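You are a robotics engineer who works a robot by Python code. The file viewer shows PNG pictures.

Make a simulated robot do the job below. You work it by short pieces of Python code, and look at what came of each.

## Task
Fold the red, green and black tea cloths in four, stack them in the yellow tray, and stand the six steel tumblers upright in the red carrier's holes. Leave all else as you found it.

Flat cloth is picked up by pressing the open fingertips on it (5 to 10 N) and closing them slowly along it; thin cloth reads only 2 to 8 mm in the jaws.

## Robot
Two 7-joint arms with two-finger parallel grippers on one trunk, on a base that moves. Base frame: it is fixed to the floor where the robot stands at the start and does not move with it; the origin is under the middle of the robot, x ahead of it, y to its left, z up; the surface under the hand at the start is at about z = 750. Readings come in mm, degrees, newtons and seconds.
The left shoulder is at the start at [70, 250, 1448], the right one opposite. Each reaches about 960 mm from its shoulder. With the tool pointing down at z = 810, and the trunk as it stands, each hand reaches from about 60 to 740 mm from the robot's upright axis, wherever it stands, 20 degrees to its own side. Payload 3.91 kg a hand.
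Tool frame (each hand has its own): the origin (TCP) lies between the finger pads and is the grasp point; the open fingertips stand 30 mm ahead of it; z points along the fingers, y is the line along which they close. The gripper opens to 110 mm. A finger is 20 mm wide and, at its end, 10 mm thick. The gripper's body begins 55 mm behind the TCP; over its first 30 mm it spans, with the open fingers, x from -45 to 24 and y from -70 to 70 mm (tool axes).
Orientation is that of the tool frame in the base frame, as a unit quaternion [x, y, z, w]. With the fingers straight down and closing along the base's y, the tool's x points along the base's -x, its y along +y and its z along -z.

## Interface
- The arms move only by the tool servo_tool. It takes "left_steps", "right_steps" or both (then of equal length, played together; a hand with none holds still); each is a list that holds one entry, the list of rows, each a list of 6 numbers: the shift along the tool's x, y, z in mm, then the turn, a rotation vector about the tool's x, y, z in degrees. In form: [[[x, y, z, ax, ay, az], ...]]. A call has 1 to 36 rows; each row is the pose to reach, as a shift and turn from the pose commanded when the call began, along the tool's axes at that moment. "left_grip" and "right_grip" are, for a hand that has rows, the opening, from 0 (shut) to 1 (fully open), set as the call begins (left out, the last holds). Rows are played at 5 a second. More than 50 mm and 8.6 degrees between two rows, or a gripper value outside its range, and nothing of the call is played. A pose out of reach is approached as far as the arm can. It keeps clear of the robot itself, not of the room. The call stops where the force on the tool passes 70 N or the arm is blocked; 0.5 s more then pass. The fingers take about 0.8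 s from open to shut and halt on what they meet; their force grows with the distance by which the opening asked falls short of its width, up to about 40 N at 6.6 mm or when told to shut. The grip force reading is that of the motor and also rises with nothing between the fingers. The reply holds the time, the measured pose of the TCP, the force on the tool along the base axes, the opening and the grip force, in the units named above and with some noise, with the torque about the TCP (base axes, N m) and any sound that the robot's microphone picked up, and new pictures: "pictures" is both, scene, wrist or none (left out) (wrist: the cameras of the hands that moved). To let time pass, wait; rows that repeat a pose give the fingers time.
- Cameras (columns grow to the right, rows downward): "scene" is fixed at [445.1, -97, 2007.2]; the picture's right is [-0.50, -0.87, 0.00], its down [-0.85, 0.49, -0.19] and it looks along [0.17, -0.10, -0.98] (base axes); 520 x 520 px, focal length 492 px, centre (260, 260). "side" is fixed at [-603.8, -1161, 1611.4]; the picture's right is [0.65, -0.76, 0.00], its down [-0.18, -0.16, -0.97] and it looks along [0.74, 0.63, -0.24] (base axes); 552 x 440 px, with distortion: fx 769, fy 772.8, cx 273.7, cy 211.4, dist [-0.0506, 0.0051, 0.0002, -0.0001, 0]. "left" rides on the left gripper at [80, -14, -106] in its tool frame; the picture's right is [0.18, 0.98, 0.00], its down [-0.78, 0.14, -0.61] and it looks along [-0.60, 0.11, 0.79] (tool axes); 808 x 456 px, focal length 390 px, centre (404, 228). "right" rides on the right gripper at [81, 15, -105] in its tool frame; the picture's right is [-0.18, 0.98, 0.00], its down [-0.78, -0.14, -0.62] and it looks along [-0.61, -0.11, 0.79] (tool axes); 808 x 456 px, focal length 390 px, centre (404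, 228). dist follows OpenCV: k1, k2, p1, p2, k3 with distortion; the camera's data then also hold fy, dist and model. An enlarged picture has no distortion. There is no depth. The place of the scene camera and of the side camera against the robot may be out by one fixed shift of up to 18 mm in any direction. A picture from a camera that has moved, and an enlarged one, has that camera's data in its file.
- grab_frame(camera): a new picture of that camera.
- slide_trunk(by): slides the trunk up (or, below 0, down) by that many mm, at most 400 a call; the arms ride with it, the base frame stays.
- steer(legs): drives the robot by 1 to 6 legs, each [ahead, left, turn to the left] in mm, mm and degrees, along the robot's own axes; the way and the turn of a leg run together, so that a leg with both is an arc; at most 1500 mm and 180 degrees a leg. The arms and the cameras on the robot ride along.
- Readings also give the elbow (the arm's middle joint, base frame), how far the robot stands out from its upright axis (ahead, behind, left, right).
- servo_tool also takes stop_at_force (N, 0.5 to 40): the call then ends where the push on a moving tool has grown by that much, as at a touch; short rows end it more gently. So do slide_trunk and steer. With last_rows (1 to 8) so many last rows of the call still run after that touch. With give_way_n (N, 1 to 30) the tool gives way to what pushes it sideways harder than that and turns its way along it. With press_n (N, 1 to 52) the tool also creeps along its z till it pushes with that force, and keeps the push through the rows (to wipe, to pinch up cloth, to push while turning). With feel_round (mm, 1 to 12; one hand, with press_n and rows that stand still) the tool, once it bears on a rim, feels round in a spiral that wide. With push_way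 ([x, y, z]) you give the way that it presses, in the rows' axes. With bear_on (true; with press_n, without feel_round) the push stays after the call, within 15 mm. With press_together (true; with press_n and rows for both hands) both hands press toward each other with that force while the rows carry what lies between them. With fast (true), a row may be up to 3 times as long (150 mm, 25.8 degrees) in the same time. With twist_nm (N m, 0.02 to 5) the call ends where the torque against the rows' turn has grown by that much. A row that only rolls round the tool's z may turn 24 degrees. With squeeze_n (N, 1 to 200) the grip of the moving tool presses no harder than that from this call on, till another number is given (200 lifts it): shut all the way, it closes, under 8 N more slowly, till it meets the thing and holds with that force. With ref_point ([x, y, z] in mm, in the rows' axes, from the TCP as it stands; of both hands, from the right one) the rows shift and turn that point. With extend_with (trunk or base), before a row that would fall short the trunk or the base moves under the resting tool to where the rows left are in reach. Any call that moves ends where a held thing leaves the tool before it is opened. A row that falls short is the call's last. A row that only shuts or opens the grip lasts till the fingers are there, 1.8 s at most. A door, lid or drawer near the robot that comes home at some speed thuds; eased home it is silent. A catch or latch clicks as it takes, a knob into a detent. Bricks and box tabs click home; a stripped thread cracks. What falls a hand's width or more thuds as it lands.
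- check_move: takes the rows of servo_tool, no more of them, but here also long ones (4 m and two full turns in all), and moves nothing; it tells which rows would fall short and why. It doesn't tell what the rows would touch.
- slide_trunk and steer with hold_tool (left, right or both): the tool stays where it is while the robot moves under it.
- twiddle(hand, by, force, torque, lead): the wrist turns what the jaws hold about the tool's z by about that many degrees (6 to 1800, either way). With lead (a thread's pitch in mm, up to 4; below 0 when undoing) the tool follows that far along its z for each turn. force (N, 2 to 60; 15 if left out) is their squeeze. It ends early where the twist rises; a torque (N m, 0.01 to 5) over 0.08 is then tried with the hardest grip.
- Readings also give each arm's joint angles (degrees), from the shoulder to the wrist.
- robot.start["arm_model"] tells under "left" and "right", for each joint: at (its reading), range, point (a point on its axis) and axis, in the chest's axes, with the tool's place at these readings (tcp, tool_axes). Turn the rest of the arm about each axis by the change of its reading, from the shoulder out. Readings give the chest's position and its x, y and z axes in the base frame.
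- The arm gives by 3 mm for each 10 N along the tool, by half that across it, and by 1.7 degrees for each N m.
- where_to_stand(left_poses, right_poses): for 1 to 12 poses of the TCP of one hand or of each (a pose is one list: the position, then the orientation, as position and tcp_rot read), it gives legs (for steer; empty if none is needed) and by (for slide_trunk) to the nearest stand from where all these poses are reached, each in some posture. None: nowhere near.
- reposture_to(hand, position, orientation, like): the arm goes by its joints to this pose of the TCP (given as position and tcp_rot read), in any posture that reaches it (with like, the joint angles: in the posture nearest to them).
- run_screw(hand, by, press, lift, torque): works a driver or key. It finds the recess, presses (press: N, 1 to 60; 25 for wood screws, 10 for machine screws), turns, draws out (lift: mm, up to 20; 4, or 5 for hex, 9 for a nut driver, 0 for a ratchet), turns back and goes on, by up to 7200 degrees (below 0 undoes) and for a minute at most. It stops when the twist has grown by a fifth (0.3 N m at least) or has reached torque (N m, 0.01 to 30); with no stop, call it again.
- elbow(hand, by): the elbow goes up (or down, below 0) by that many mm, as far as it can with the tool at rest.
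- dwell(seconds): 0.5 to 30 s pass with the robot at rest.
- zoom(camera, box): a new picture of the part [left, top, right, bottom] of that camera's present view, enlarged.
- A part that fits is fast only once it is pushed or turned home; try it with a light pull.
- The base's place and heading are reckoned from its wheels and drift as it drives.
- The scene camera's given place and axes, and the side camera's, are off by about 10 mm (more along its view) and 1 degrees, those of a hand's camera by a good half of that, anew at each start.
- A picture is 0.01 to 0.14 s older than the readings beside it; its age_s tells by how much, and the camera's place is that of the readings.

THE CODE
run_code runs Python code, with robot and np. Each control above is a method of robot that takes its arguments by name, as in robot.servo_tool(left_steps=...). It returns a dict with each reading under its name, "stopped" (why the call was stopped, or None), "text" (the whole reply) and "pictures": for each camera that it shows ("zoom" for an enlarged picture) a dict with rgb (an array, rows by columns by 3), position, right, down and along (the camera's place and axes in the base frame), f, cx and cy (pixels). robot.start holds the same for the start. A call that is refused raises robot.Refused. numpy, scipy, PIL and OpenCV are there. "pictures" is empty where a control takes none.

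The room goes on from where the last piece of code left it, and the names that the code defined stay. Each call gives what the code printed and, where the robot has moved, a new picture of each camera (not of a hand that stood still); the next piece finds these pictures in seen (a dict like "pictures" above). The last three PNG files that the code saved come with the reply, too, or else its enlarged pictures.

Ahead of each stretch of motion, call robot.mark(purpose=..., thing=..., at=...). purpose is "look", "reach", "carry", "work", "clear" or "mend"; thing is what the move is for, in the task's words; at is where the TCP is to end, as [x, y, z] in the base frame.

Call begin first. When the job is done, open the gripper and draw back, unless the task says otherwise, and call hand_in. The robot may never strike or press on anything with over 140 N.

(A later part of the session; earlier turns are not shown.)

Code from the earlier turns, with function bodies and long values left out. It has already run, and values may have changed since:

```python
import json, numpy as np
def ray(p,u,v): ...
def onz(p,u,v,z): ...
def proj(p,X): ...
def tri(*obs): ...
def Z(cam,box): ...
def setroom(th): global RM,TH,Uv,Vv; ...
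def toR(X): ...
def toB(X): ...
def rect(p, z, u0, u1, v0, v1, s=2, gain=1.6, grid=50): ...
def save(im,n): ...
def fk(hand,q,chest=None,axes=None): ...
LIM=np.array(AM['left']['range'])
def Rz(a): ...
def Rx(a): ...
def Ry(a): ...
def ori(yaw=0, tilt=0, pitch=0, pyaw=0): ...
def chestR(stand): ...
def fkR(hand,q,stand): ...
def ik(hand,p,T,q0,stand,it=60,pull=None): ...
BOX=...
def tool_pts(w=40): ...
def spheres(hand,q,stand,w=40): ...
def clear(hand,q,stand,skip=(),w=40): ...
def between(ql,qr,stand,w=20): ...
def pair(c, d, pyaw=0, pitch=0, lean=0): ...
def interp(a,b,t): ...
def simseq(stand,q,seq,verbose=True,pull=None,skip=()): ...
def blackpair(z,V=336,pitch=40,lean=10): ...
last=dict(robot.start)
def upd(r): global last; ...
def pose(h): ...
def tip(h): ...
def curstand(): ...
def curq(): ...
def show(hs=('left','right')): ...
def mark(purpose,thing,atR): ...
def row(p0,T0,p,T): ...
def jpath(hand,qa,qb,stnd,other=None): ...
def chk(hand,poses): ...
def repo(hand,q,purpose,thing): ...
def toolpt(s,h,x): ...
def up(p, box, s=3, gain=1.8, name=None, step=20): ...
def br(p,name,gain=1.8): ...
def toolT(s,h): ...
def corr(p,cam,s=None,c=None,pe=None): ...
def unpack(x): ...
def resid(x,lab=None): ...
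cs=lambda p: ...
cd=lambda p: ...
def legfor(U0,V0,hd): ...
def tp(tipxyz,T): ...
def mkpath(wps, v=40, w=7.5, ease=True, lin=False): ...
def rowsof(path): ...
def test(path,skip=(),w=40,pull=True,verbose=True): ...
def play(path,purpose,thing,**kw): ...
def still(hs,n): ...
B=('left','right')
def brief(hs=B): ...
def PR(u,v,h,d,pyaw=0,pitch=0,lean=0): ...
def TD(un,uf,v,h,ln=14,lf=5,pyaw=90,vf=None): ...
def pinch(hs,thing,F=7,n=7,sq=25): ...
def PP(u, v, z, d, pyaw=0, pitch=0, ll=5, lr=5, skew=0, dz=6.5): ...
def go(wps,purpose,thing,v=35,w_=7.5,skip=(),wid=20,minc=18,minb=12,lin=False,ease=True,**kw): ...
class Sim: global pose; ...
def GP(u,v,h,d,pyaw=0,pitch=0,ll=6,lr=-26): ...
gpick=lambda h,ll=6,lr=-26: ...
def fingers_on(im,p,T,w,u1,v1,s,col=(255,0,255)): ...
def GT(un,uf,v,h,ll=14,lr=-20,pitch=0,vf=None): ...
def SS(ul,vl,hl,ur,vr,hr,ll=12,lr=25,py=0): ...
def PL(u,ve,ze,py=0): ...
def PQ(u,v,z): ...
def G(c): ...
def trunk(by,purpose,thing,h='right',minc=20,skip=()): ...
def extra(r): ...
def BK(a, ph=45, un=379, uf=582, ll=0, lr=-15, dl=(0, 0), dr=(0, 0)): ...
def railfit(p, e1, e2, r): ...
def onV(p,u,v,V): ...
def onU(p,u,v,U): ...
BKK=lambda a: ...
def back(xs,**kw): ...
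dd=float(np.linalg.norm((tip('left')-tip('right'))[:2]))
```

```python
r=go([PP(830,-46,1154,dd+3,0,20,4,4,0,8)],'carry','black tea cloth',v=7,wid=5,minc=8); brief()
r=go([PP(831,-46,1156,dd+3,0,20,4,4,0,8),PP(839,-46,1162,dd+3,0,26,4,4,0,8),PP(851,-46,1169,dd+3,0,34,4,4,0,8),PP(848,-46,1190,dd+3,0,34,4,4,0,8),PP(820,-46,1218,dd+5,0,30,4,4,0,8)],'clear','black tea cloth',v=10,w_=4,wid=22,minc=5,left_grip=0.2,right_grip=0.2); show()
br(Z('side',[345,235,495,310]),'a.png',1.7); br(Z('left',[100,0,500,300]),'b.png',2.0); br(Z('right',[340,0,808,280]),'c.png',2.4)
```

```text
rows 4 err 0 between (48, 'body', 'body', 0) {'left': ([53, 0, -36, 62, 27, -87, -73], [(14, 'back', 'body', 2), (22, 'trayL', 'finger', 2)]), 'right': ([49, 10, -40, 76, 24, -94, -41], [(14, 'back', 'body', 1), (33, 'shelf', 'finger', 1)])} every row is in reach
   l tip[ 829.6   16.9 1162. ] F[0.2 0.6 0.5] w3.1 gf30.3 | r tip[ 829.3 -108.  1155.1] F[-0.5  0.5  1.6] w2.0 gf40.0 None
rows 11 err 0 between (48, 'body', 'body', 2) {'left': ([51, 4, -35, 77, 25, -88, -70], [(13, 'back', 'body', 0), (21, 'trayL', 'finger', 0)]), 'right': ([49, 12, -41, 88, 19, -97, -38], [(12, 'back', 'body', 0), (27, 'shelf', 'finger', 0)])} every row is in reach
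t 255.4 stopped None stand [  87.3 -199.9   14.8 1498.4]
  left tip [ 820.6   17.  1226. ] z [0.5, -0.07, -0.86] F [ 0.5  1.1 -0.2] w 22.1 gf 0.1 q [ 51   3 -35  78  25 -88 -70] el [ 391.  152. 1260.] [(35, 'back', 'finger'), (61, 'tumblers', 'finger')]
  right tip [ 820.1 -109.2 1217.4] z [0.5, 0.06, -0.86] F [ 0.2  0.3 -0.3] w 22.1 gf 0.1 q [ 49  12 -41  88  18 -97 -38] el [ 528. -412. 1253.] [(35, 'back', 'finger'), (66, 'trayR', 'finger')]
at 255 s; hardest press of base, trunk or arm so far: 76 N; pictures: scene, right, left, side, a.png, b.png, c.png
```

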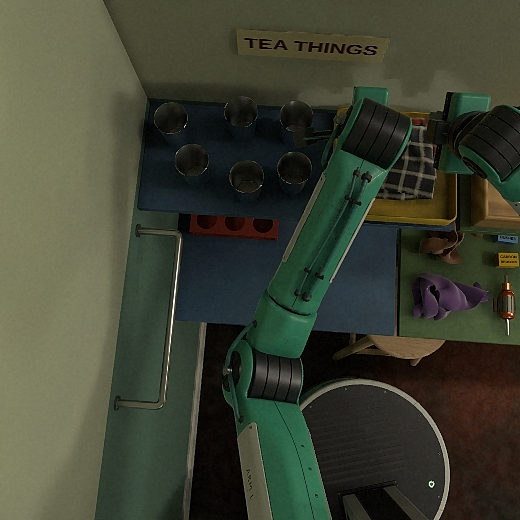

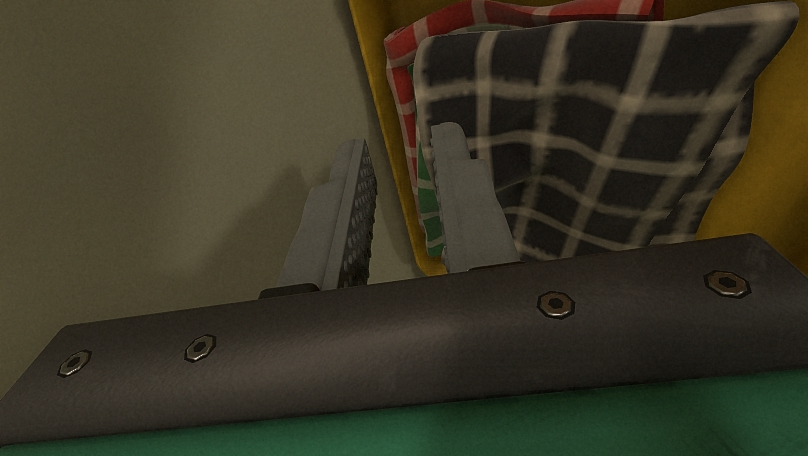

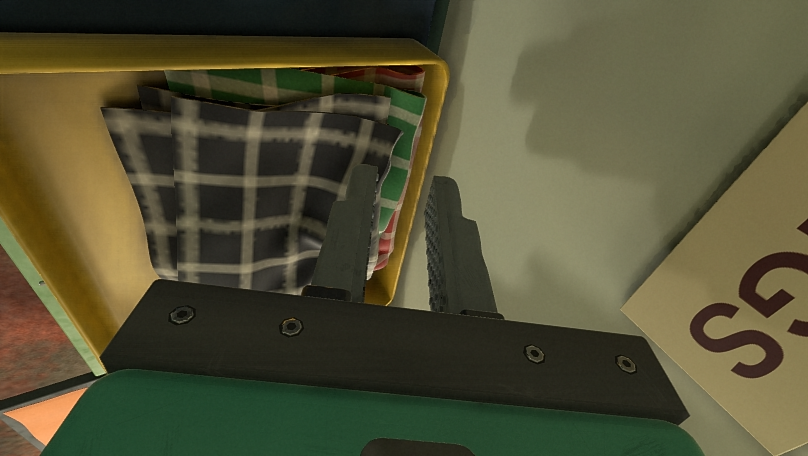

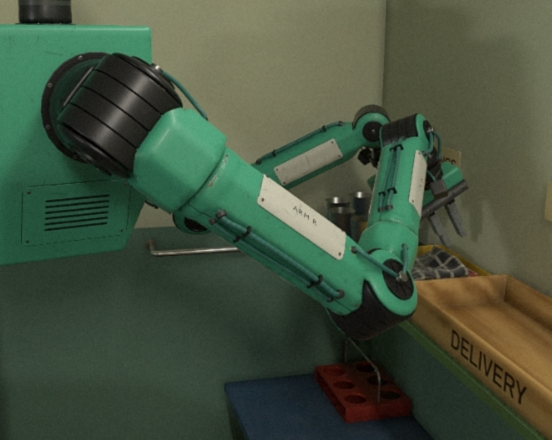

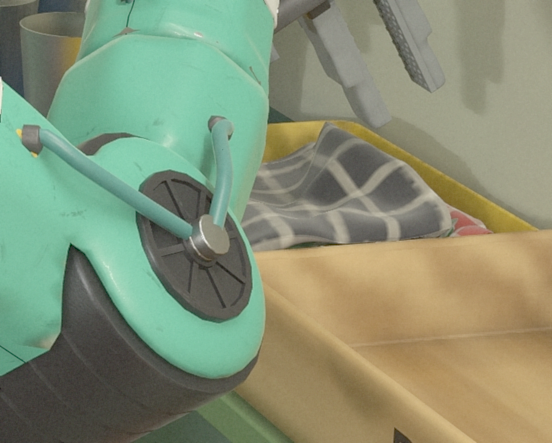

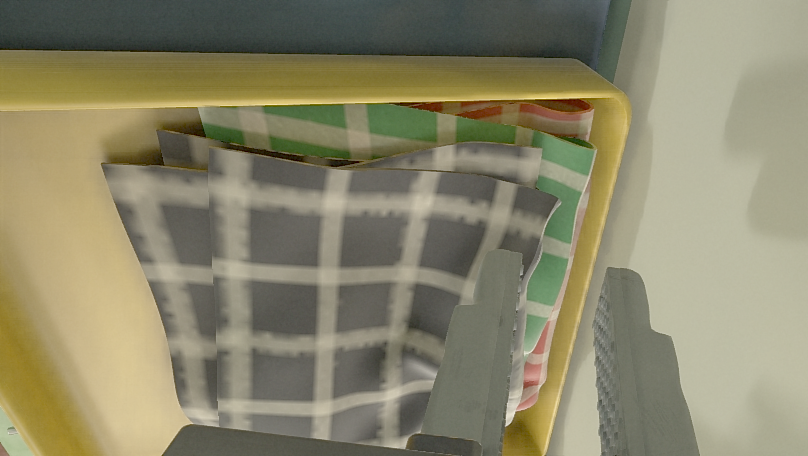

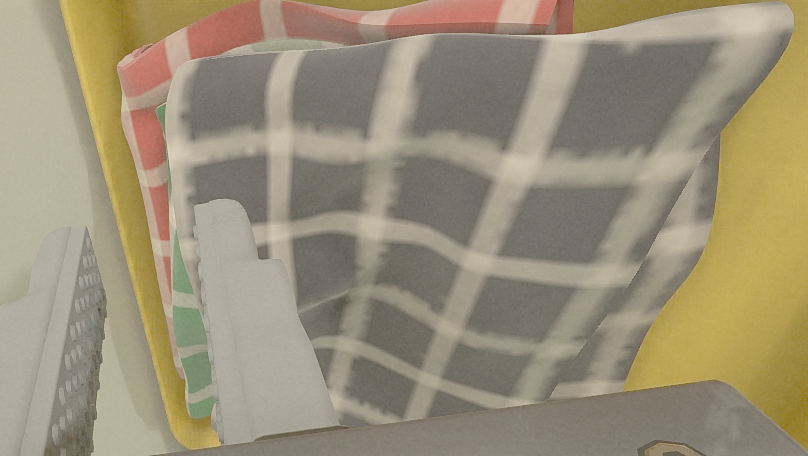

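```python
show()
import inspect
a=Z('scene',[320,95,480,240])
b=Z('side',[250,0,552,240])
```

```text
t 255.4 stopped None stand [  87.3 -199.9   14.8 1498.4]
  left tip [ 820.6   17.  1226. ] z [0.5, -0.07, -0.86] F [ 0.5  1.1 -0.2] w 22.1 gf 0.1 q [ 51   3 -35  78  25 -88 -70] el [ 391.  152. 1260.] [(35, 'back', 'finger'), (61, 'tumblers', 'finger')]
  right tip [ 820.1 -109.2 1217.4] z [0.5, 0.06, -0.86] F [ 0.2  0.3 -0.3] w 22.1 gf 0.1 q [ 49  12 -41  88  18 -97 -38] el [ 528. -412. 1253.] [(35, 'back', 'finger'), (66, 'trayR', 'finger')]
at 255 s; hardest press of base, trunk or arm so far: 76 N; pictures: 364_zoom.png, 365_zoom.png
```

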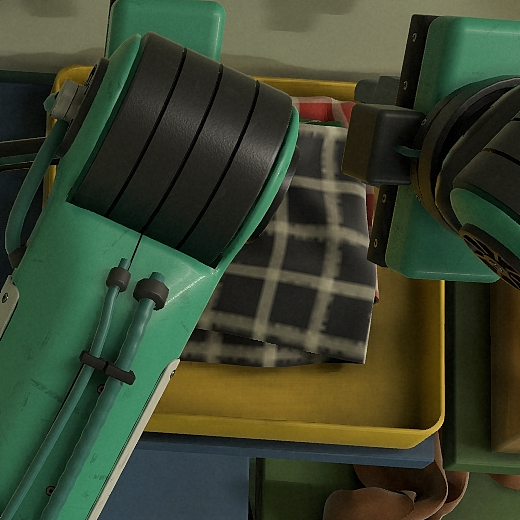

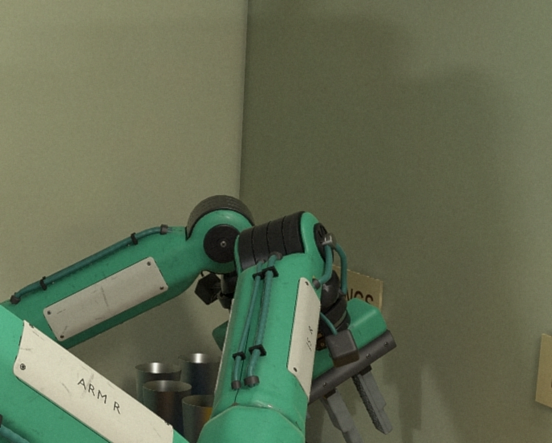

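```python
pl=G('left'); pr=G('right'); ps=G('side')
br(pl,'a.png',1.5); br(pr,'b.png',1.5); br(ps,'c.png',1.4)
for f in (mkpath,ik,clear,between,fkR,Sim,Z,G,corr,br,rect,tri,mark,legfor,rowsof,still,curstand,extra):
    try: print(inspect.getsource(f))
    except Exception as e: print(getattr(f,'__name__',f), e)
print(BOX)
```

```text
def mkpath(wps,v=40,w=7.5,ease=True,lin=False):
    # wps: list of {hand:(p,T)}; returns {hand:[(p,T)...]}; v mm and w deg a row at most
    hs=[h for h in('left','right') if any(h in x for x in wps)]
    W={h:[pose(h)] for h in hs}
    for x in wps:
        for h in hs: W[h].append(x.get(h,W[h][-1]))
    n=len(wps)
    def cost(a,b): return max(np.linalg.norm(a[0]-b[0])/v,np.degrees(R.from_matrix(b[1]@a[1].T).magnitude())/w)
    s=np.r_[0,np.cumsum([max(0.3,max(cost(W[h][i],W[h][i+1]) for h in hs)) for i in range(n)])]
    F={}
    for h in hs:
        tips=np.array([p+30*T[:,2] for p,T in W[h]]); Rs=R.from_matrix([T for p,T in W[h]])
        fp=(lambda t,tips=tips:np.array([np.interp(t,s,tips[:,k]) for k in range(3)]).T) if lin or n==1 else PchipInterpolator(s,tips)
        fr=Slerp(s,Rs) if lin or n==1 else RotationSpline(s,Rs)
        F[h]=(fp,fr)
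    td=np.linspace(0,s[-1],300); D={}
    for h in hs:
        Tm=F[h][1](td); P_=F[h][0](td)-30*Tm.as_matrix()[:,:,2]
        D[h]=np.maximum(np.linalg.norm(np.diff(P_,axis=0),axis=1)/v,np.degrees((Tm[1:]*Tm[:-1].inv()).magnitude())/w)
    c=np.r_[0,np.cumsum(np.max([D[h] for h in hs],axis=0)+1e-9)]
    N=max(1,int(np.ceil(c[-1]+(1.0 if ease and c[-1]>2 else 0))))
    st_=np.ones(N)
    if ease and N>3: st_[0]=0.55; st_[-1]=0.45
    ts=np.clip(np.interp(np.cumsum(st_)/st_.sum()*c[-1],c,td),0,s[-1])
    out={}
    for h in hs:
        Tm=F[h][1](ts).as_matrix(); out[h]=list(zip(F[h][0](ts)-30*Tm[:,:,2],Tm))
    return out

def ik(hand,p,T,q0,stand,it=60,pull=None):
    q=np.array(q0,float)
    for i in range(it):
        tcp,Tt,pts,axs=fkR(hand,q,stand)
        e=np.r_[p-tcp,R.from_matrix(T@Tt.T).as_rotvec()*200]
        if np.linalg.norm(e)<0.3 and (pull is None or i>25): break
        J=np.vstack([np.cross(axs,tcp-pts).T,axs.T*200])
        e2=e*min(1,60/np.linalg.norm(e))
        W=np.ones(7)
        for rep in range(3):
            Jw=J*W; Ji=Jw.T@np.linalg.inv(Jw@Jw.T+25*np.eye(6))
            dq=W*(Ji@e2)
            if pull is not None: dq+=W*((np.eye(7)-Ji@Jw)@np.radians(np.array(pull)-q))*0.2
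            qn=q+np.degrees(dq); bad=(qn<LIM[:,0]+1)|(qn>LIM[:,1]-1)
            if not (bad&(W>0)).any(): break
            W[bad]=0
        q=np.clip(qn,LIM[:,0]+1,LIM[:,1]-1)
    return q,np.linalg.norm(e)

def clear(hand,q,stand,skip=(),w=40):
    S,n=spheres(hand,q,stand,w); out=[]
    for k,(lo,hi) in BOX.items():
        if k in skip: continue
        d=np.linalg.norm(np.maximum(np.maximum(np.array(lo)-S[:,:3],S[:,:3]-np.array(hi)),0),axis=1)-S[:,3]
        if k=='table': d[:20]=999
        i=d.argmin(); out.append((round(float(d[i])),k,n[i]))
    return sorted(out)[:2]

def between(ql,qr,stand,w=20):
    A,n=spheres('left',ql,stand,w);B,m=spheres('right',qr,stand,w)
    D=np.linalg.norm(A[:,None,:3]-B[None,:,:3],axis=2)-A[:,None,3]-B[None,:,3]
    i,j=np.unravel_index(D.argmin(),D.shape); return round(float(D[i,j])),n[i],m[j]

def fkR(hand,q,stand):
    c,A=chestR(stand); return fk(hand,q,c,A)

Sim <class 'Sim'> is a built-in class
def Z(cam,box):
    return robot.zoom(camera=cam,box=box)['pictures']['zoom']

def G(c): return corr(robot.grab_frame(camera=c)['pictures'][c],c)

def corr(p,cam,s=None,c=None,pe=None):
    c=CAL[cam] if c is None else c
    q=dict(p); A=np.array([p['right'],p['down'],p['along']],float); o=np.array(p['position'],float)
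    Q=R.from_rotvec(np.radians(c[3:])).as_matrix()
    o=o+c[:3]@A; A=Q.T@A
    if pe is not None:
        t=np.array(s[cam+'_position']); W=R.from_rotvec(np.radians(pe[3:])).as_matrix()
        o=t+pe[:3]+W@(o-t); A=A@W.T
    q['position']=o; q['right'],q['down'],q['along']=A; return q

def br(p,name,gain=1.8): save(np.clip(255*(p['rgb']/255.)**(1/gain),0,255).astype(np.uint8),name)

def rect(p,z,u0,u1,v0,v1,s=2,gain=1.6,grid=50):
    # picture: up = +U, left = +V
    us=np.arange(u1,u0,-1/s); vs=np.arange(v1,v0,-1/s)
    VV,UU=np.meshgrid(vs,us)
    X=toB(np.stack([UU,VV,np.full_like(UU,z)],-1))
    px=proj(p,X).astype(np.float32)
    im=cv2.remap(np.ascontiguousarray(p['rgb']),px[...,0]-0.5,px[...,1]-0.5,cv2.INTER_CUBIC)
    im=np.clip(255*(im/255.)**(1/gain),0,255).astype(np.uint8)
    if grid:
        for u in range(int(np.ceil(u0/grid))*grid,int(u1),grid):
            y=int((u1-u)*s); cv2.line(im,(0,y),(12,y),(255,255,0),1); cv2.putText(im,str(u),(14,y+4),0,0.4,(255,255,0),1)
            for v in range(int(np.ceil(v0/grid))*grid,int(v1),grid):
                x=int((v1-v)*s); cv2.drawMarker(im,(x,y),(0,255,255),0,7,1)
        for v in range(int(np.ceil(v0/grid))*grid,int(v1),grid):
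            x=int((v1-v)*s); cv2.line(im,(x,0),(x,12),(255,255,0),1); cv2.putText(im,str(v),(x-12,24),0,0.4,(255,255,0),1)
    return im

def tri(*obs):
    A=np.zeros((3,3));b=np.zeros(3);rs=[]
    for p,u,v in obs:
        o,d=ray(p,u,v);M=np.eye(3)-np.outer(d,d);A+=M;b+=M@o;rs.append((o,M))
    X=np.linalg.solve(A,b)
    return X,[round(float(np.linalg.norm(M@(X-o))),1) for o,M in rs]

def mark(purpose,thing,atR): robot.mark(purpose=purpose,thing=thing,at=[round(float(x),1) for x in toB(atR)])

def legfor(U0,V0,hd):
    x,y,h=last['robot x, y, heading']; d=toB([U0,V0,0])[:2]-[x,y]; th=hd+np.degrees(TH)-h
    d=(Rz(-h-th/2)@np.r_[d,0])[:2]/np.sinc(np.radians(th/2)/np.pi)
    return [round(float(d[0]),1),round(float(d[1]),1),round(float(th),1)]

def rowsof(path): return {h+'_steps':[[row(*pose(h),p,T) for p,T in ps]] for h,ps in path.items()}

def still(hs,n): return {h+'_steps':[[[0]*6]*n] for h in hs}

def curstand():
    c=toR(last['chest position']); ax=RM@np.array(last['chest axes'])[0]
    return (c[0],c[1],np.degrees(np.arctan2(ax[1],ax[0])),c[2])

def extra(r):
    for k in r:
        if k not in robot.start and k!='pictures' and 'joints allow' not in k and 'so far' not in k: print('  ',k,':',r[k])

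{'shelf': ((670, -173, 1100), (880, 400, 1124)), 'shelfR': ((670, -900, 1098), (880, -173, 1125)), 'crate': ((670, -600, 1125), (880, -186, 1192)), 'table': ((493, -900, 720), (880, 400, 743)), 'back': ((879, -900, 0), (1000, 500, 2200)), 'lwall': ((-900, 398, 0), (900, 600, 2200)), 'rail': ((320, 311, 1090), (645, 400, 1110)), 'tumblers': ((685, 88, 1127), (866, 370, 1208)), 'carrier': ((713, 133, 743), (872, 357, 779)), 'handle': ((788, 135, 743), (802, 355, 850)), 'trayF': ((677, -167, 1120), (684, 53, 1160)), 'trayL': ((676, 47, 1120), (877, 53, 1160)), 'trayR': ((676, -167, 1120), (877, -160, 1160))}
at 255 s; hardest press of base, trunk or arm so far: 76 N; pictures: a.png, b.png, c.png
```

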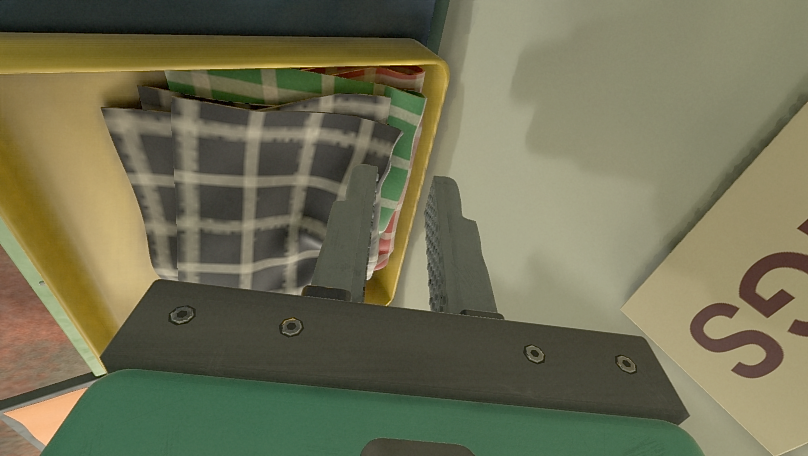

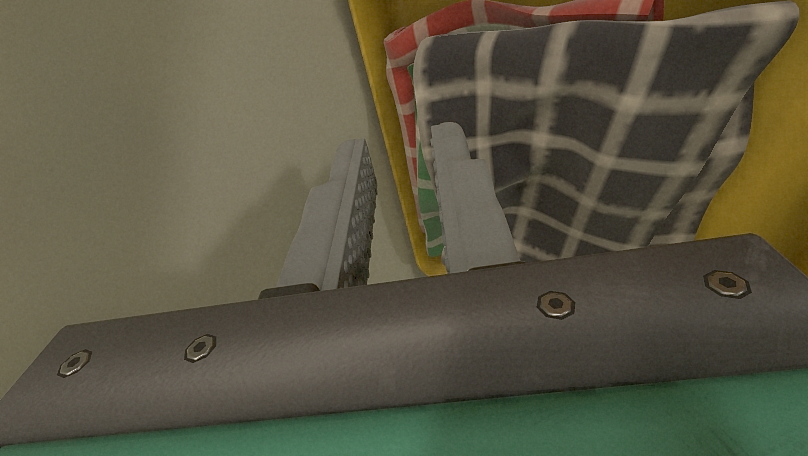

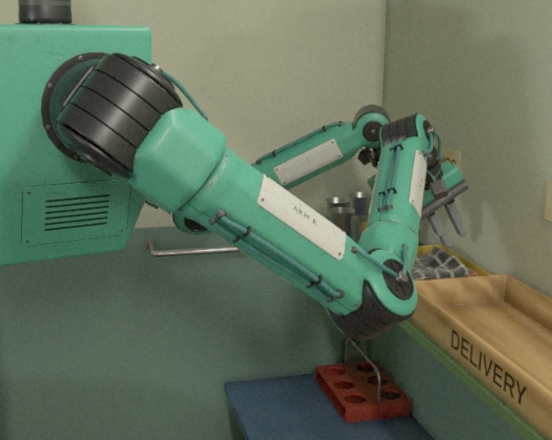

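```python
zs=Z('side',[400,225,500,305]); zs=corr(zs,'side'); br(zs,'a.png',1.5)
sc=G('scene')
for z in (1150,1165,1180):
    print(z,'L peak',onz(pl,402,131,z).round(),'R farcorner',onz(pr,420,42,z).round(),'R near',onz(pr,798,6,z).round(),'L near', onz(pl,103,108,z).round(), 'dimple',onz(pl,310,240,z).round(), onz(pr,505,190,z).round())
im=np.hstack([rect(p,1155,670,890,-180,70,2) for p in (pl,pr)]); save(im,'b.png')
```

```text
1150 L peak [ 713. -487. 1150.] R farcorner [ 628. -581. 1150.] R near [ 517. -515. 1150.] L near [ 606. -384. 1150.] dimple [ 622. -518. 1150.] [ 640. -494. 1150.]
1165 L peak [ 710. -474. 1165.] R farcorner [ 617. -580. 1165.] R near [ 517. -520. 1165.] L near [ 612. -379. 1165.] dimple [ 627. -502. 1165.] [ 629. -501. 1165.]
1180 L peak [ 707. -460. 1180.] R farcorner [ 607. -579. 1180.] R near [ 517. -525. 1180.] L near [ 618. -374. 1180.] dimple [ 631. -487. 1180.] [ 617. -508. 1180.]
at 255 s; hardest press of base, trunk or arm so far: 76 N; pictures: a.png, b.png
```

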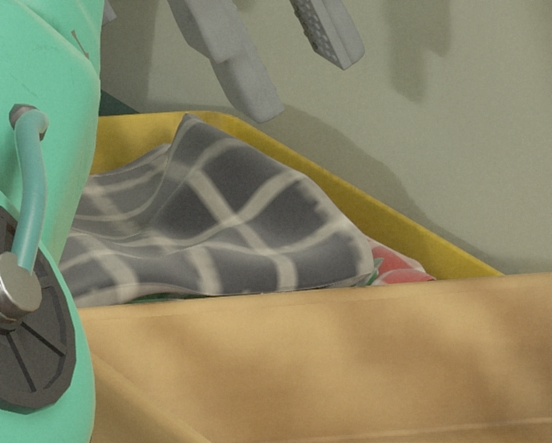

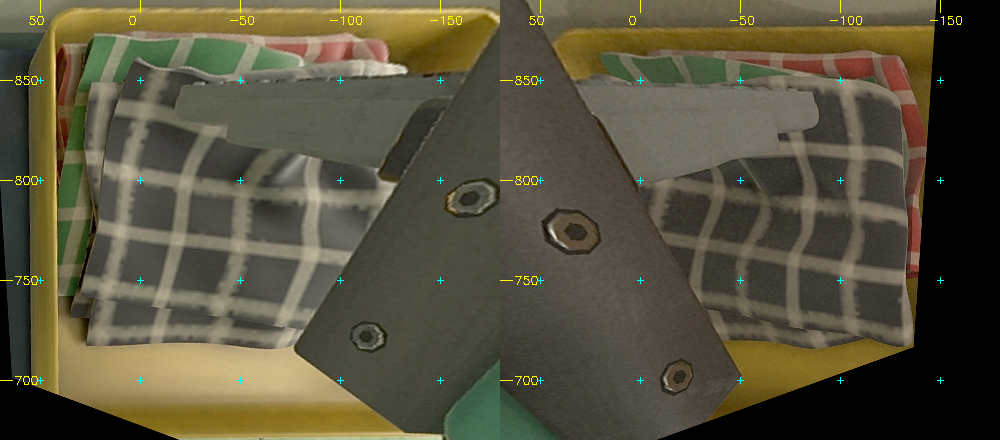

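```python
X,e=tri((pl,402,131),(zs,188,114)); print(toR(X).round(),e)
X,e=tri((pr,420,42),(zs,372,255)); print(toR(X).round(),e)
for uv in [(240,140),(300,176),(340,215)]:
    print([toR(onU(zs,*uv,U)).round() if np.linalg.norm(onU(zs,*uv,U)[0]-U)>1 else onU(zs,*uv,U).round() for U in (835,845)])
```

```text
[ 845.   16. 1175.] [1.7, 1.7]
[ 834. -133. 1171.] [0.5, 0.5]
[array([ 835.,  -39., 1182.]), array([ 845.,  -20., 1175.])]
[array([ 835.,  -82., 1182.]), array([ 845.,  -64., 1176.])]
[array([ 835., -110., 1177.]), array([ 845.,  -93., 1171.])]
at 255 s; hardest press of base, trunk or arm so far: 76 N; pictures: none, as the robot has not moved
```

```python
sk=('trayL','trayR','trayF','shelf')
r=go([PP(832,-46,1198,122,0,29,4,4),PP(839,-45,1170,118,0,28,3,3,dz=8)],'work','black tea cloth',v=22,skip=sk,wid=6,minc=10,minb=8,left_grip=0.03,right_grip=0.03)
if r:
    r=go([PP(840,-45,1140,118,0,28,3,3,dz=10)],'work','black tea cloth',v=5,skip=sk,wid=4,minc=8,minb=8,ease=False,stop_at_force=5)
show()
```

```text
rows 4 err 0 between (38, 'body', 'body', 3) {'left': ([51, 1, -36, 68, 23, -83, -71], [(20, 'back', 'body', 3), (49, 'tumblers', 'body', 3)]), 'right': ([49, 10, -42, 79, 18, -91, -39], [(20, 'back', 'body', 3), (59, 'crate', 'body', 3)])} every row is in reach
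rows 6 err 0 between (39, 'body', 'body', 0) {'left': ([50, 1, -37, 66, 23, -79, -71], [(19, 'back', 'body', 5), (31, 'tumblers', 'cam', 5)]), 'right': ([47, 10, -43, 77, 17, -88, -39], [(19, 'back', 'body', 3), (47, 'crate', 'cam', 3)])} every row is in reach
STOPPED stopped in row 6 (left hand): the force on the tool changed by as much as was asked; the commanded pose now lies on the row's line, as far along as the tool got
   stopped in row 6 (left hand) : the force on the tool changed by as much as was asked; the commanded pose now lies on the row's line, as far along as the tool got
t 259.3 stopped stopped in row 6 (left hand): the force on the tool changed by as much as was asked; the commanded pose now lies on the row's line, as far along as the tool got stand [  86.6 -199.9   14.8 1498.4]
  left tip [ 840.    14.3 1157.6] z [0.47, -0.05, -0.88] F [0.2 1.  3.3] w 3.4 gf 0.5 q [ 50   1 -37  67  23 -81 -72] el [ 393.  137. 1256.] [(15, 'back', 'finger'), (22, 'trayL', 'finger')]
  right tip [ 839.4 -103.8 1146.8] z [0.46, 0.05, -0.88] F [-0.2  0.3  1.5] w 0.0 gf 21.1 q [ 48  10 -43  78  17 -89 -38] el [ 518. -402. 1242.] [(15, 'back', 'finger'), (15, 'shelf', 'finger')]
at 259 s; hardest press of base, trunk or arm so far: 76 N; pictures: scene, right, left, side
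```

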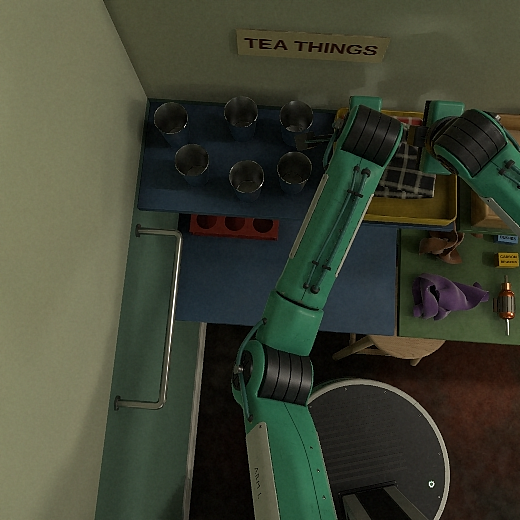

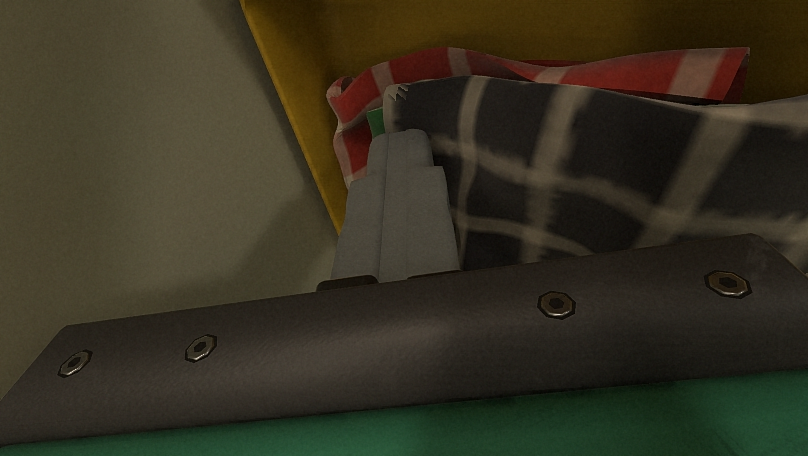

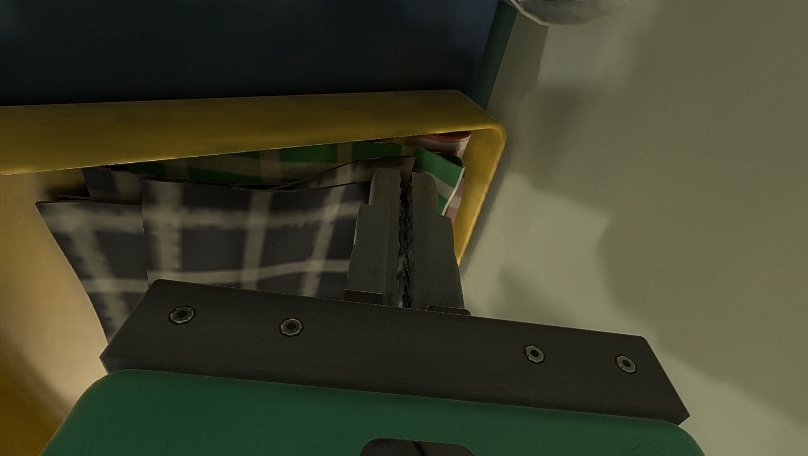

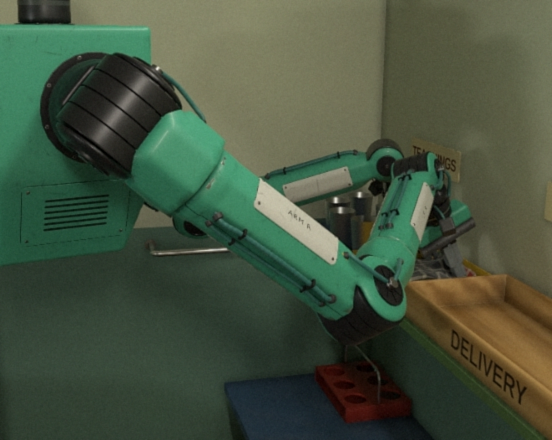

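```python
zc=corr(Z('side',[305,330,425,426]),'side'); br(zc,'a.png',1.7)
zt=corr(Z('scene',[145,85,265,205]),'scene'); br(zt,'b.png',1.7)
zt2=corr(Z('side',[305,180,385,244]),'side'); br(zt2,'c.png',1.5)
print(LIM.T)
print(robot.start['arm_model']['left'])
print([m for m in dir(Sim) if not m.startswith('__')])
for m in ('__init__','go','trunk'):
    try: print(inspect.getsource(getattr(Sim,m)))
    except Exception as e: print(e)
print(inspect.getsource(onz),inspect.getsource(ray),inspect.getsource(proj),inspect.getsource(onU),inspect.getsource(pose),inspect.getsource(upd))
```

```text
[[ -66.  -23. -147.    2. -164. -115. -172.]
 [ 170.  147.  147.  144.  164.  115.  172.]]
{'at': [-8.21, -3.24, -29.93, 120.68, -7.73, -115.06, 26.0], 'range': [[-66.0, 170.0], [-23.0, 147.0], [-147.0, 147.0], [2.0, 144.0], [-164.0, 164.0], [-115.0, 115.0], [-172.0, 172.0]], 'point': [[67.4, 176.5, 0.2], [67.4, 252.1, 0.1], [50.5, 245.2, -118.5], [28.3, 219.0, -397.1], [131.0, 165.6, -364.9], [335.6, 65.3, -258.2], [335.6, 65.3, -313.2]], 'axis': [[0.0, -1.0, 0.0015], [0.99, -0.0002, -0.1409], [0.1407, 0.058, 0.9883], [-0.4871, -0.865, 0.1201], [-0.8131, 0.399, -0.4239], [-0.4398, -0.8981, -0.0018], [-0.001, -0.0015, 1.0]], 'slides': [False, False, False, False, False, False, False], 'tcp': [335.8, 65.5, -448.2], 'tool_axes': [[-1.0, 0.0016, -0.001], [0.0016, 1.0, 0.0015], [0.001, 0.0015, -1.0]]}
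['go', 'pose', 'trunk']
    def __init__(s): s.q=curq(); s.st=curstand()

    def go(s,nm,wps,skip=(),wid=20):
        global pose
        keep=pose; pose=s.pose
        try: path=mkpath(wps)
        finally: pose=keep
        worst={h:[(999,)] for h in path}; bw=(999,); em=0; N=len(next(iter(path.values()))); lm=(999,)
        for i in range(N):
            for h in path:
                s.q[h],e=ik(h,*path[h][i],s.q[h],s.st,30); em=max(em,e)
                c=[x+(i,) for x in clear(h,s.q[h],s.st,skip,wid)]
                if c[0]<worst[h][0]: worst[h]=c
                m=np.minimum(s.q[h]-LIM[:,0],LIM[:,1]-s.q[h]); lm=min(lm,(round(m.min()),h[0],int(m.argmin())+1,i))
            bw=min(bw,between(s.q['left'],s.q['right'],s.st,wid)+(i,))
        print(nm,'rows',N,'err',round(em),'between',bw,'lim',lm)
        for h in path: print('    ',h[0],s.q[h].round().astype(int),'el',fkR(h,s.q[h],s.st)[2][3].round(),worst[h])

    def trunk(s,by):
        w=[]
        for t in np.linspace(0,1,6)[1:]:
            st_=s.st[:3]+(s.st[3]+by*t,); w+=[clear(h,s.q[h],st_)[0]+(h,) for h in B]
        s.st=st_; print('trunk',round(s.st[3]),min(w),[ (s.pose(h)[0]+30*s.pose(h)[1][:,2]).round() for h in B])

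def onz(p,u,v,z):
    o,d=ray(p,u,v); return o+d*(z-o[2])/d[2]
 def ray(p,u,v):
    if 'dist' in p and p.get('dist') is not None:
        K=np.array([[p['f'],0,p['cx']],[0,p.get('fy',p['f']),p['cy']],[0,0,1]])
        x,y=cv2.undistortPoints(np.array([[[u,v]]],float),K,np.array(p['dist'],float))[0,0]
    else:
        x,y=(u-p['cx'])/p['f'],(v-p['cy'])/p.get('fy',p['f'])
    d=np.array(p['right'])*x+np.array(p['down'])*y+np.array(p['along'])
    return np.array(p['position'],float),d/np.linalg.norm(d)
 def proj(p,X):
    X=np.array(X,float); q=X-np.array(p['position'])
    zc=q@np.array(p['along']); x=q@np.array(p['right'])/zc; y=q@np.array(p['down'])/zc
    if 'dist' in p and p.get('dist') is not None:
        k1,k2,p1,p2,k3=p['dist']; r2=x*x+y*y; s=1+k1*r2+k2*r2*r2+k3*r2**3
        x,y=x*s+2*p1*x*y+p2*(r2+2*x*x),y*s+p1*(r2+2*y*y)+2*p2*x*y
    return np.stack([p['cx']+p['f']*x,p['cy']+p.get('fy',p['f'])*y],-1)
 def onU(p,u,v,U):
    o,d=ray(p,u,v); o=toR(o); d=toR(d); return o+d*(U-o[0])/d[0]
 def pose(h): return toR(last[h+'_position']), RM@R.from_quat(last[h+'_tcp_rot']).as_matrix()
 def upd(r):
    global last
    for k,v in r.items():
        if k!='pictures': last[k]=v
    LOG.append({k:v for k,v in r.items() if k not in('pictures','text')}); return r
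at 259 s; hardest press of base, trunk or arm so far: 76 N; pictures: a.png, b.png, c.png
```

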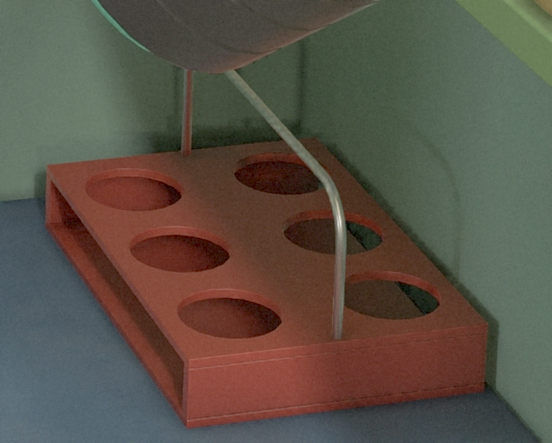

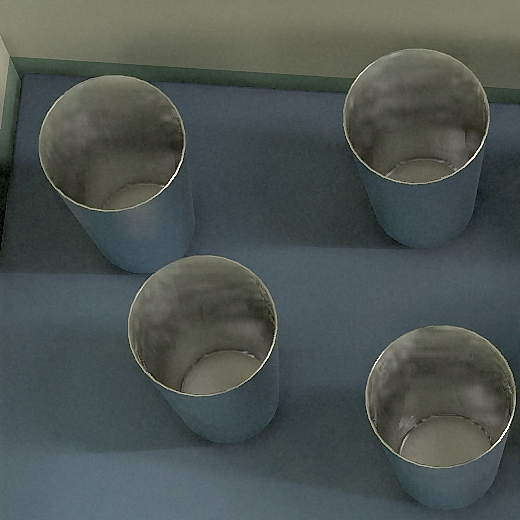

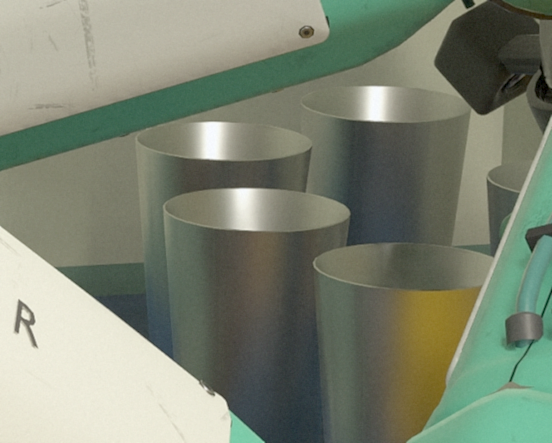

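```python
from scipy.optimize import least_squares
print('t',last.get('time'), curstand())
def PZ(p,u,v,z): return toR(onz(p,u,v,z))
def circ(p,pts,z):
    X=np.array([PZ(p,u,v,z)[:2] for u,v in pts]); A=np.c_[2*X,np.ones(len(X))]; s=np.linalg.lstsq(A,(X**2).sum(1),rcond=None)[0]
    r=np.sqrt(s[2]+s[0]**2+s[1]**2); return np.r_[s[:2],2*r].round(1),(np.linalg.norm(X-s[:2],axis=1)-r).std().round(2)
rims={'t1':[(39.5,146),(185,140),(115,75.5),(108,210.5)],'t2':[(344,118),(489,117),(416,49),(416,183.5)],'t4':[(128.5,327),(277,325),(204,256),(201,394.5)],'t5':[(366.5,398),(515,396),(442,325),(440,467)]}
for k,v in rims.items(): print(k,circ(zt,v,1206))
# rim centres in the side zoom
sidec={'t4':(224.5,141),'t1':(386,104),'t5':(257,209.5)}
for k,uv in sidec.items():
    c=np.mean(rims[k],0); X,e=tri((zt,*c),(zt2,*uv)); print(k,toR(X).round(1),e)
for k,(a,b) in {'t4':((136,138),(313,145)),'t5':((164,207),(350,213))}.items():
    X,e=tri((zt,*np.mean(rims[k],0)),(zt2,*sidec[k])); d=np.linalg.norm(X-zt2['position']); print(k,'dia',np.hypot(*np.subtract(a,b))/zt2['f']*d)
# carrier
for nm,uv,z in [('FR bottom',(188,428),743),('BR bottom',(485,389),743),('FL bottom',(46,226),743)]:
    print(nm,PZ(zc,*uv,z).round(1))
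Fr=PZ(zc,188,428,743); print('FR top',onU(zc,189,359,Fr[0]).round(1))
for nm,uv in [('FL top',(47,165)),('BL top',(308,138)),('BR top',(487,321)),('post R',(338,338)),('post L',(186,153))]: print(nm,PZ(zc,*uv,777).round(1))
holes={'FR':[(178,312),(281,317),(225,289),(232,338)],'FM':[(130,248),(229,252),(176,228),(182,272)],'FL':[(86,187),(182,193),(130,169),(138,211)],'BR':[(346,296),(440,298),(384,271),(396,320)],'BM':[(285,231),(382,235),(330,211),(338,254)]}
for k,v in holes.items(): print(k,circ(zc,v,777))
```

```text
t None (np.float64(86.64193456886437), np.float64(-199.94595563342764), np.float64(14.848523369473744), np.float64(1498.4))
t1 (array([812.4, 336.6,  57. ]), np.float64(0.03))
t2 (array([832.2, 218.4,  57. ]), np.float64(0.02))
t4 (array([739.7, 294. ,  56.9]), np.float64(0.2))
t5 (array([717.7, 200.3,  57.1]), np.float64(0.06))
t4 [ 739.9  294.  1205.9] [0.4, 0.4]
t1 [ 813.2  337.  1204.7] [0.3, 0.3]
t5 [ 717.1  200.1 1207.3] [0.3, 0.3]
t4 dia 58.13768379549381
t5 dia 57.788551771548775
FR bottom [715.2 130.7 743. ]
BR bottom [869.6 129.6 743. ]
FL bottom [714.6 349.4 743. ]
FR top [715.2 132.3 778.7]
FL top [715.6 352.8 777. ]
BL top [864.4 349.5 777. ]
BR top [871.1 134.5 777. ]
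post R [793.6 136.7 777. ]
post L [793.1 348.3 777. ]
FR (array([751.5, 173.3,  50.2]), np.float64(0.1))
FM (array([750.8, 242.7,  49.3]), np.float64(0.49))
FL (array([751. , 313.2,  50.1]), np.float64(0.28))
BR (array([836.7, 170.7,  49. ]), np.float64(1.13))
BM (array([834.5, 241.5,  49. ]), np.float64(0.34))
at 259 s; hardest press of base, trunk or arm so far: 76 N; pictures: none, as the robot has not moved
```

```python
for uv in [(300,146),(235,73),(270,112),(341,230)]: print('wire',onU(zc,*uv,793.5).round(1))
print('wire dia',11/zc['f']*np.linalg.norm(toB([793,137,800])-zc['position']))
print('base t5',circ(zt,[(403,488),(420,502),(447,508),(472,502),(490,484)],1127))
print('base t4',circ(zt,[(186,423),(205,438),(228,442),(255,434),(273,412)],1127))
print('base t2',circ(zt,[(380,228),(398,243),(420,247),(447,242),(468,222)],1127))
BOX['carrier']=((713,130,743),(872,352,779)); BOX['handle']=((790,135,743),(797,350,862))
def LH(u,v,z,pitch,pyaw=0,yaw=-90,tilt=0): return {'left':tp((u,v,z),ori(yaw,tilt,pitch,pyaw))}
def RH(u,v,z,pitch,pyaw=0,yaw=90,tilt=0): return {'right':tp((u,v,z),ori(yaw,tilt,pitch,pyaw))}
sk=('trayL','trayR','trayF')
for dz in (-60,-100,-150):
    s=Sim(); print('=====',dz)
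    s.go('up',[PP(828,-45,1195,120,0,30,3,3),{**LH(700,10,1215,32),**RH(690,-140,1215,32)},{**LH(590,40,1170,32),**RH(560,-240,1190,30,10)}],skip=sk+('shelf',),wid=10)
    s.trunk(dz)
    s.go('to handle',[LH(600,130,985,36),LH(720,235,915,38)],wid=30)
    s.go('grip',[LH(802,242,845,38)],skip=('handle',),wid=30)
    s.go('carry',[LH(802,242,857,38),LH(720,190,860,38),LH(599,60,857,38),LH(599,60,845,38)],skip=('handle',),wid=6)
```

```text
wire [793.5 192.9 852.4]
wire [793.5 282.3 852.4]
wire [793.5 233.1 852.5]
wire [793.5 138.6 833.3]
wire dia 5.512636166531652
base t5 (array([719.1, 200.3,  44. ]), np.float64(0.14))
base t4 (array([740.4, 294.4,  42.2]), np.float64(0.1))
base t2 (array([834.6, 219. ,  45.1]), np.float64(0.19))
===== -60
up rows 10 err 0 between (39, 'body', 'body', 0) lim (4, 'r', 6, 4)
     l [ 25  20 -37 122  18 -98 -58] el [ 222.  228. 1160.] [(25, 'back', 'body', 0), (49, 'tumblers', 'body', 0)]
     r [  38   40  -60  139   26 -107  -14] el [ 475. -608. 1257.] [(25, 'back', 'body', 0), (62, 'crate', 'body', 0)]
trunk 1438 (57, 'shelf', 'finger', 'left') [array([ 590.,   40., 1110.]), array([ 560., -240., 1130.])]
to handle rows 10 err 0 between (200, 'body', 'body', 0) lim (21, 'l', 6, 0)
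     l [ 27  27 -34  76  30 -50 -80] el [ 217.  270. 1123.] [(-4, 'rail', 'fore', 9), (38, 'shelf', 'body', 9)]
grip rows 4 err 0 between (356, 'upper', 'fore', 3) lim (37, 'l', 2, 3)
     l [ 40  14 -37  40  38 -34 -96] el [ 322.  211. 1150.] [(1, 'rail', 'fore', 0), (30, 'shelf', 'fore', 0)]
carry rows 9 err 0 between (268, 'fore', 'body', 7) lim (39, 'l', 2, 0)
     l [  7  19 -38  92   2 -52 -62] el [ 119.  190. 1061.] [(24, 'shelf', 'fore', 0), (30, 'rail', 'fore', 0)]
===== -100
up rows 10 err 0 between (39, 'body', 'body', 0) lim (4, 'r', 6, 4)
     l [ 25  20 -37 122  18 -98 -58] el [ 222.  228. 1160.] [(25, 'back', 'body', 0), (49, 'tumblers', 'body', 0)]
     r [  38   40  -60  139   26 -107  -14] el [ 475. -608. 1257.] [(25, 'back', 'body', 0), (62, 'crate', 'body', 0)]
trunk 1398 (57, 'shelf', 'finger', 'left') [array([ 590.,   40., 1070.]), array([ 560., -240., 1090.])]
to handle rows 9 err 0 between (204, 'body', 'body', 0) lim (21, 'l', 6, 0)
     l [ 27  27 -32  81  30 -55 -80] el [ 216.  276. 1086.] [(-8, 'rail', 'fore', 8), (38, 'shelf', 'body', 8)]
grip rows 4 err 0 between (364, 'upper', 'fore', 3) lim (39, 'l', 2, 3)
     l [ 39  16 -35  49  34 -41 -92] el [ 307.  224. 1106.] [(-4, 'rail', 'fore', 0), (30, 'shelf', 'fore', 0)]
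carry rows 9 err 0 between (252, 'fore', 'body', 7) lim (41, 'l', 2, 0)
     l [  7  20 -37  98   4 -57 -63] el [ 119.  197. 1023.] [(20, 'rail', 'fore', 1), (35, 'shelf', 'fore', 1)]
===== -150
up rows 10 err 0 between (39, 'body', 'body', 0) lim (4, 'r', 6, 4)
     l [ 25  20 -37 122  18 -98 -58] el [ 222.  228. 1160.] [(25, 'back', 'body', 0), (49, 'tumblers', 'body', 0)]
     r [  38   40  -60  139   26 -107  -14] el [ 475. -608. 1257.] [(25, 'back', 'body', 0), (62, 'crate', 'body', 0)]
trunk 1348 (57, 'shelf', 'finger', 'left') [array([ 590.,   40., 1020.]), array([ 560., -240., 1040.])]
to handle rows 8 err 0 between (210, 'body', 'body', 0) lim (20, 'l', 6, 0)
     l [ 28  28 -29  87  30 -62 -80] el [ 220.  281. 1042.] [(1, 'rail', 'fore', 7), (38, 'shelf', 'body', 7)]
grip rows 4 err 0 between (364, 'upper', 'upper', 0) lim (41, 'l', 2, 3)
     l [ 38  18 -32  59  32 -49 -89] el [ 298.  236. 1056.] [(6, 'rail', 'fore', 0), (30, 'shelf', 'fore', 0)]
carry rows 9 err 0 between (237, 'fore', 'body', 7) lim (38, 'l', 4, 7)
     l [  9  21 -36 105   6 -65 -63] el [125. 206. 977.] [(22, 'rail', 'upper', 0), (24, 'shelf', 'fore', 0)]
at 259 s; hardest press of base, trunk or arm so far: 76 N; pictures: none, as the robot has not moved
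```

```python
def HG(u,v,z,pi=26,ti=-24):
    # pose with the wire point (u,v,z) 14 mm behind the fingertips
    T=ori(-90,ti,pi,0); return {'left':tp(np.array([u,v,z])+14*T[:,2],T)}
for dz,pi,ti in ((-60,28,-24),(-100,28,-24),(-100,22,-32)):
    s=Sim(); print('=====',dz,pi,ti)
    s.go('up',[PP(828,-45,1195,120,0,30,3,3),{**LH(700,5,1215,32,0,-90,-5),**RH(720,-150,1222,32)},{**LH(600,0,1170,32,0,-90,-15),**RH(610,-230,1215,32,5)}],skip=sk+('shelf',),wid=10)
    s.trunk(dz)
    s.go('to handle',[HG(620,90,960,pi,ti),HG(765,218,895,pi,ti)],wid=30)
    s.go('grip',[HG(793,242,852,pi,ti)],skip=('handle',),wid=30)
    s.go('carry',[HG(793,242,864,pi,ti),HG(720,190,866,pi,ti),HG(590,60,864,pi,ti),HG(590,60,852,pi,ti)],skip=('handle',),wid=6)
```

```text
===== -60 28 -24
up rows 9 err 0 between (39, 'body', 'body', 0) lim (2, 'r', 6, 5)
     l [  31   13  -51  116    1 -109  -51] el [ 276.  188. 1169.] [(25, 'back', 'body', 0), (49, 'tumblers', 'body', 0)]
     r [  35   32  -48  133   22 -112  -22] el [ 468. -564. 1223.] [(25, 'back', 'body', 0), (61, 'crate', 'body', 0)]
trunk 1438 (36, 'crate', 'finger', 'right') [array([ 600.,   -0., 1110.]), array([ 610., -230., 1155.])]
to handle rows 11 err 0 between (100, 'fore', 'body', 0) lim (8, 'l', 6, 0)
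     l [ 41  14 -50  54   5 -62 -58] el [ 324.  206. 1150.] [(-6, 'shelf', 'fore', 9), (24, 'tumblers', 'fore', 9)]
grip rows 2 err 0 between (314, 'fore', 'body', 1) lim (29, 'l', 4, 1)
     l [ 46   7 -50  31   5 -47 -60] el [ 368.  167. 1173.] [(4, 'shelf', 'fore', 0), (35, 'tumblers', 'fore', 0)]
carry rows 9 err 0 between (196, 'fore', 'body', 7) lim (32, 'l', 2, 0)
     l [ 20  16 -57  85 -11 -79 -42] el [ 203.  189. 1077.] [(8, 'shelf', 'fore', 0), (38, 'tumblers', 'fore', 0)]
===== -100 28 -24
up rows 9 err 0 between (39, 'body', 'body', 0) lim (2, 'r', 6, 5)
     l [  31   13  -51  116    1 -109  -51] el [ 276.  188. 1169.] [(25, 'back', 'body', 0), (49, 'tumblers', 'body', 0)]
     r [  35   32  -48  133   22 -112  -22] el [ 468. -564. 1223.] [(25, 'back', 'body', 0), (61, 'crate', 'body', 0)]
trunk 1398 (36, 'crate', 'finger', 'right') [array([ 600.,   -0., 1070.]), array([ 610., -230., 1115.])]
to handle rows 11 err 0 between (103, 'fore', 'body', 0) lim (8, 'l', 6, 0)
     l [ 41  16 -48  61   6 -67 -60] el [ 320.  220. 1114.] [(-7, 'shelf', 'fore', 9), (23, 'tumblers', 'fore', 9)]
grip rows 2 err 0 between (327, 'fore', 'body', 0) lim (34, 'l', 2, 1)
     l [ 45  11 -49  43   6 -55 -62] el [ 352.  192. 1128.] [(9, 'shelf', 'fore', 0), (40, 'tumblers', 'fore', 0)]
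carry rows 9 err 0 between (171, 'fore', 'body', 7) lim (29, 'l', 6, 7)
     l [ 21  17 -56  91  -9 -84 -44] el [ 205.  198. 1041.] [(13, 'shelf', 'fore', 0), (43, 'tumblers', 'fore', 0)]
===== -100 22 -32
up rows 9 err 0 between (39, 'body', 'body', 0) lim (2, 'r', 6, 5)
     l [  31   13  -51  116    1 -109  -51] el [ 276.  188. 1169.] [(25, 'back', 'body', 0), (49, 'tumblers', 'body', 0)]
     r [  35   32  -48  133   22 -112  -22] el [ 468. -564. 1223.] [(25, 'back', 'body', 0), (61, 'crate', 'body', 0)]
trunk 1398 (36, 'crate', 'finger', 'right') [array([ 600.,   -0., 1070.]), array([ 610., -230., 1115.])]
to handle rows 11 err 0 between (99, 'fore', 'body', 0) lim (6, 'l', 6, 0)
     l [ 44  12 -52  55   2 -74 -59] el [ 346.  197. 1125.] [(-9, 'shelf', 'fore', 10), (22, 'tumblers', 'fore', 10)]
grip rows 2 err 0 between (297, 'fore', 'body', 1) lim (28, 'l', 2, 1)
     l [ 49   5 -52  33   1 -61 -60] el [ 382.  160. 1147.] [(6, 'shelf', 'fore', 0), (34, 'tumblers', 'fore', 0)]
carry rows 9 err 0 between (154, 'fore', 'body', 7) lim (20, 'l', 6, 7)
     l [ 25  14 -59  86 -10 -94 -44] el [ 235.  180. 1046.] [(10, 'shelf', 'fore', 0), (40, 'tumblers', 'fore', 0)]
at 259 s; hardest press of base, trunk or arm so far: 76 N; pictures: none, as the robot has not moved
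```

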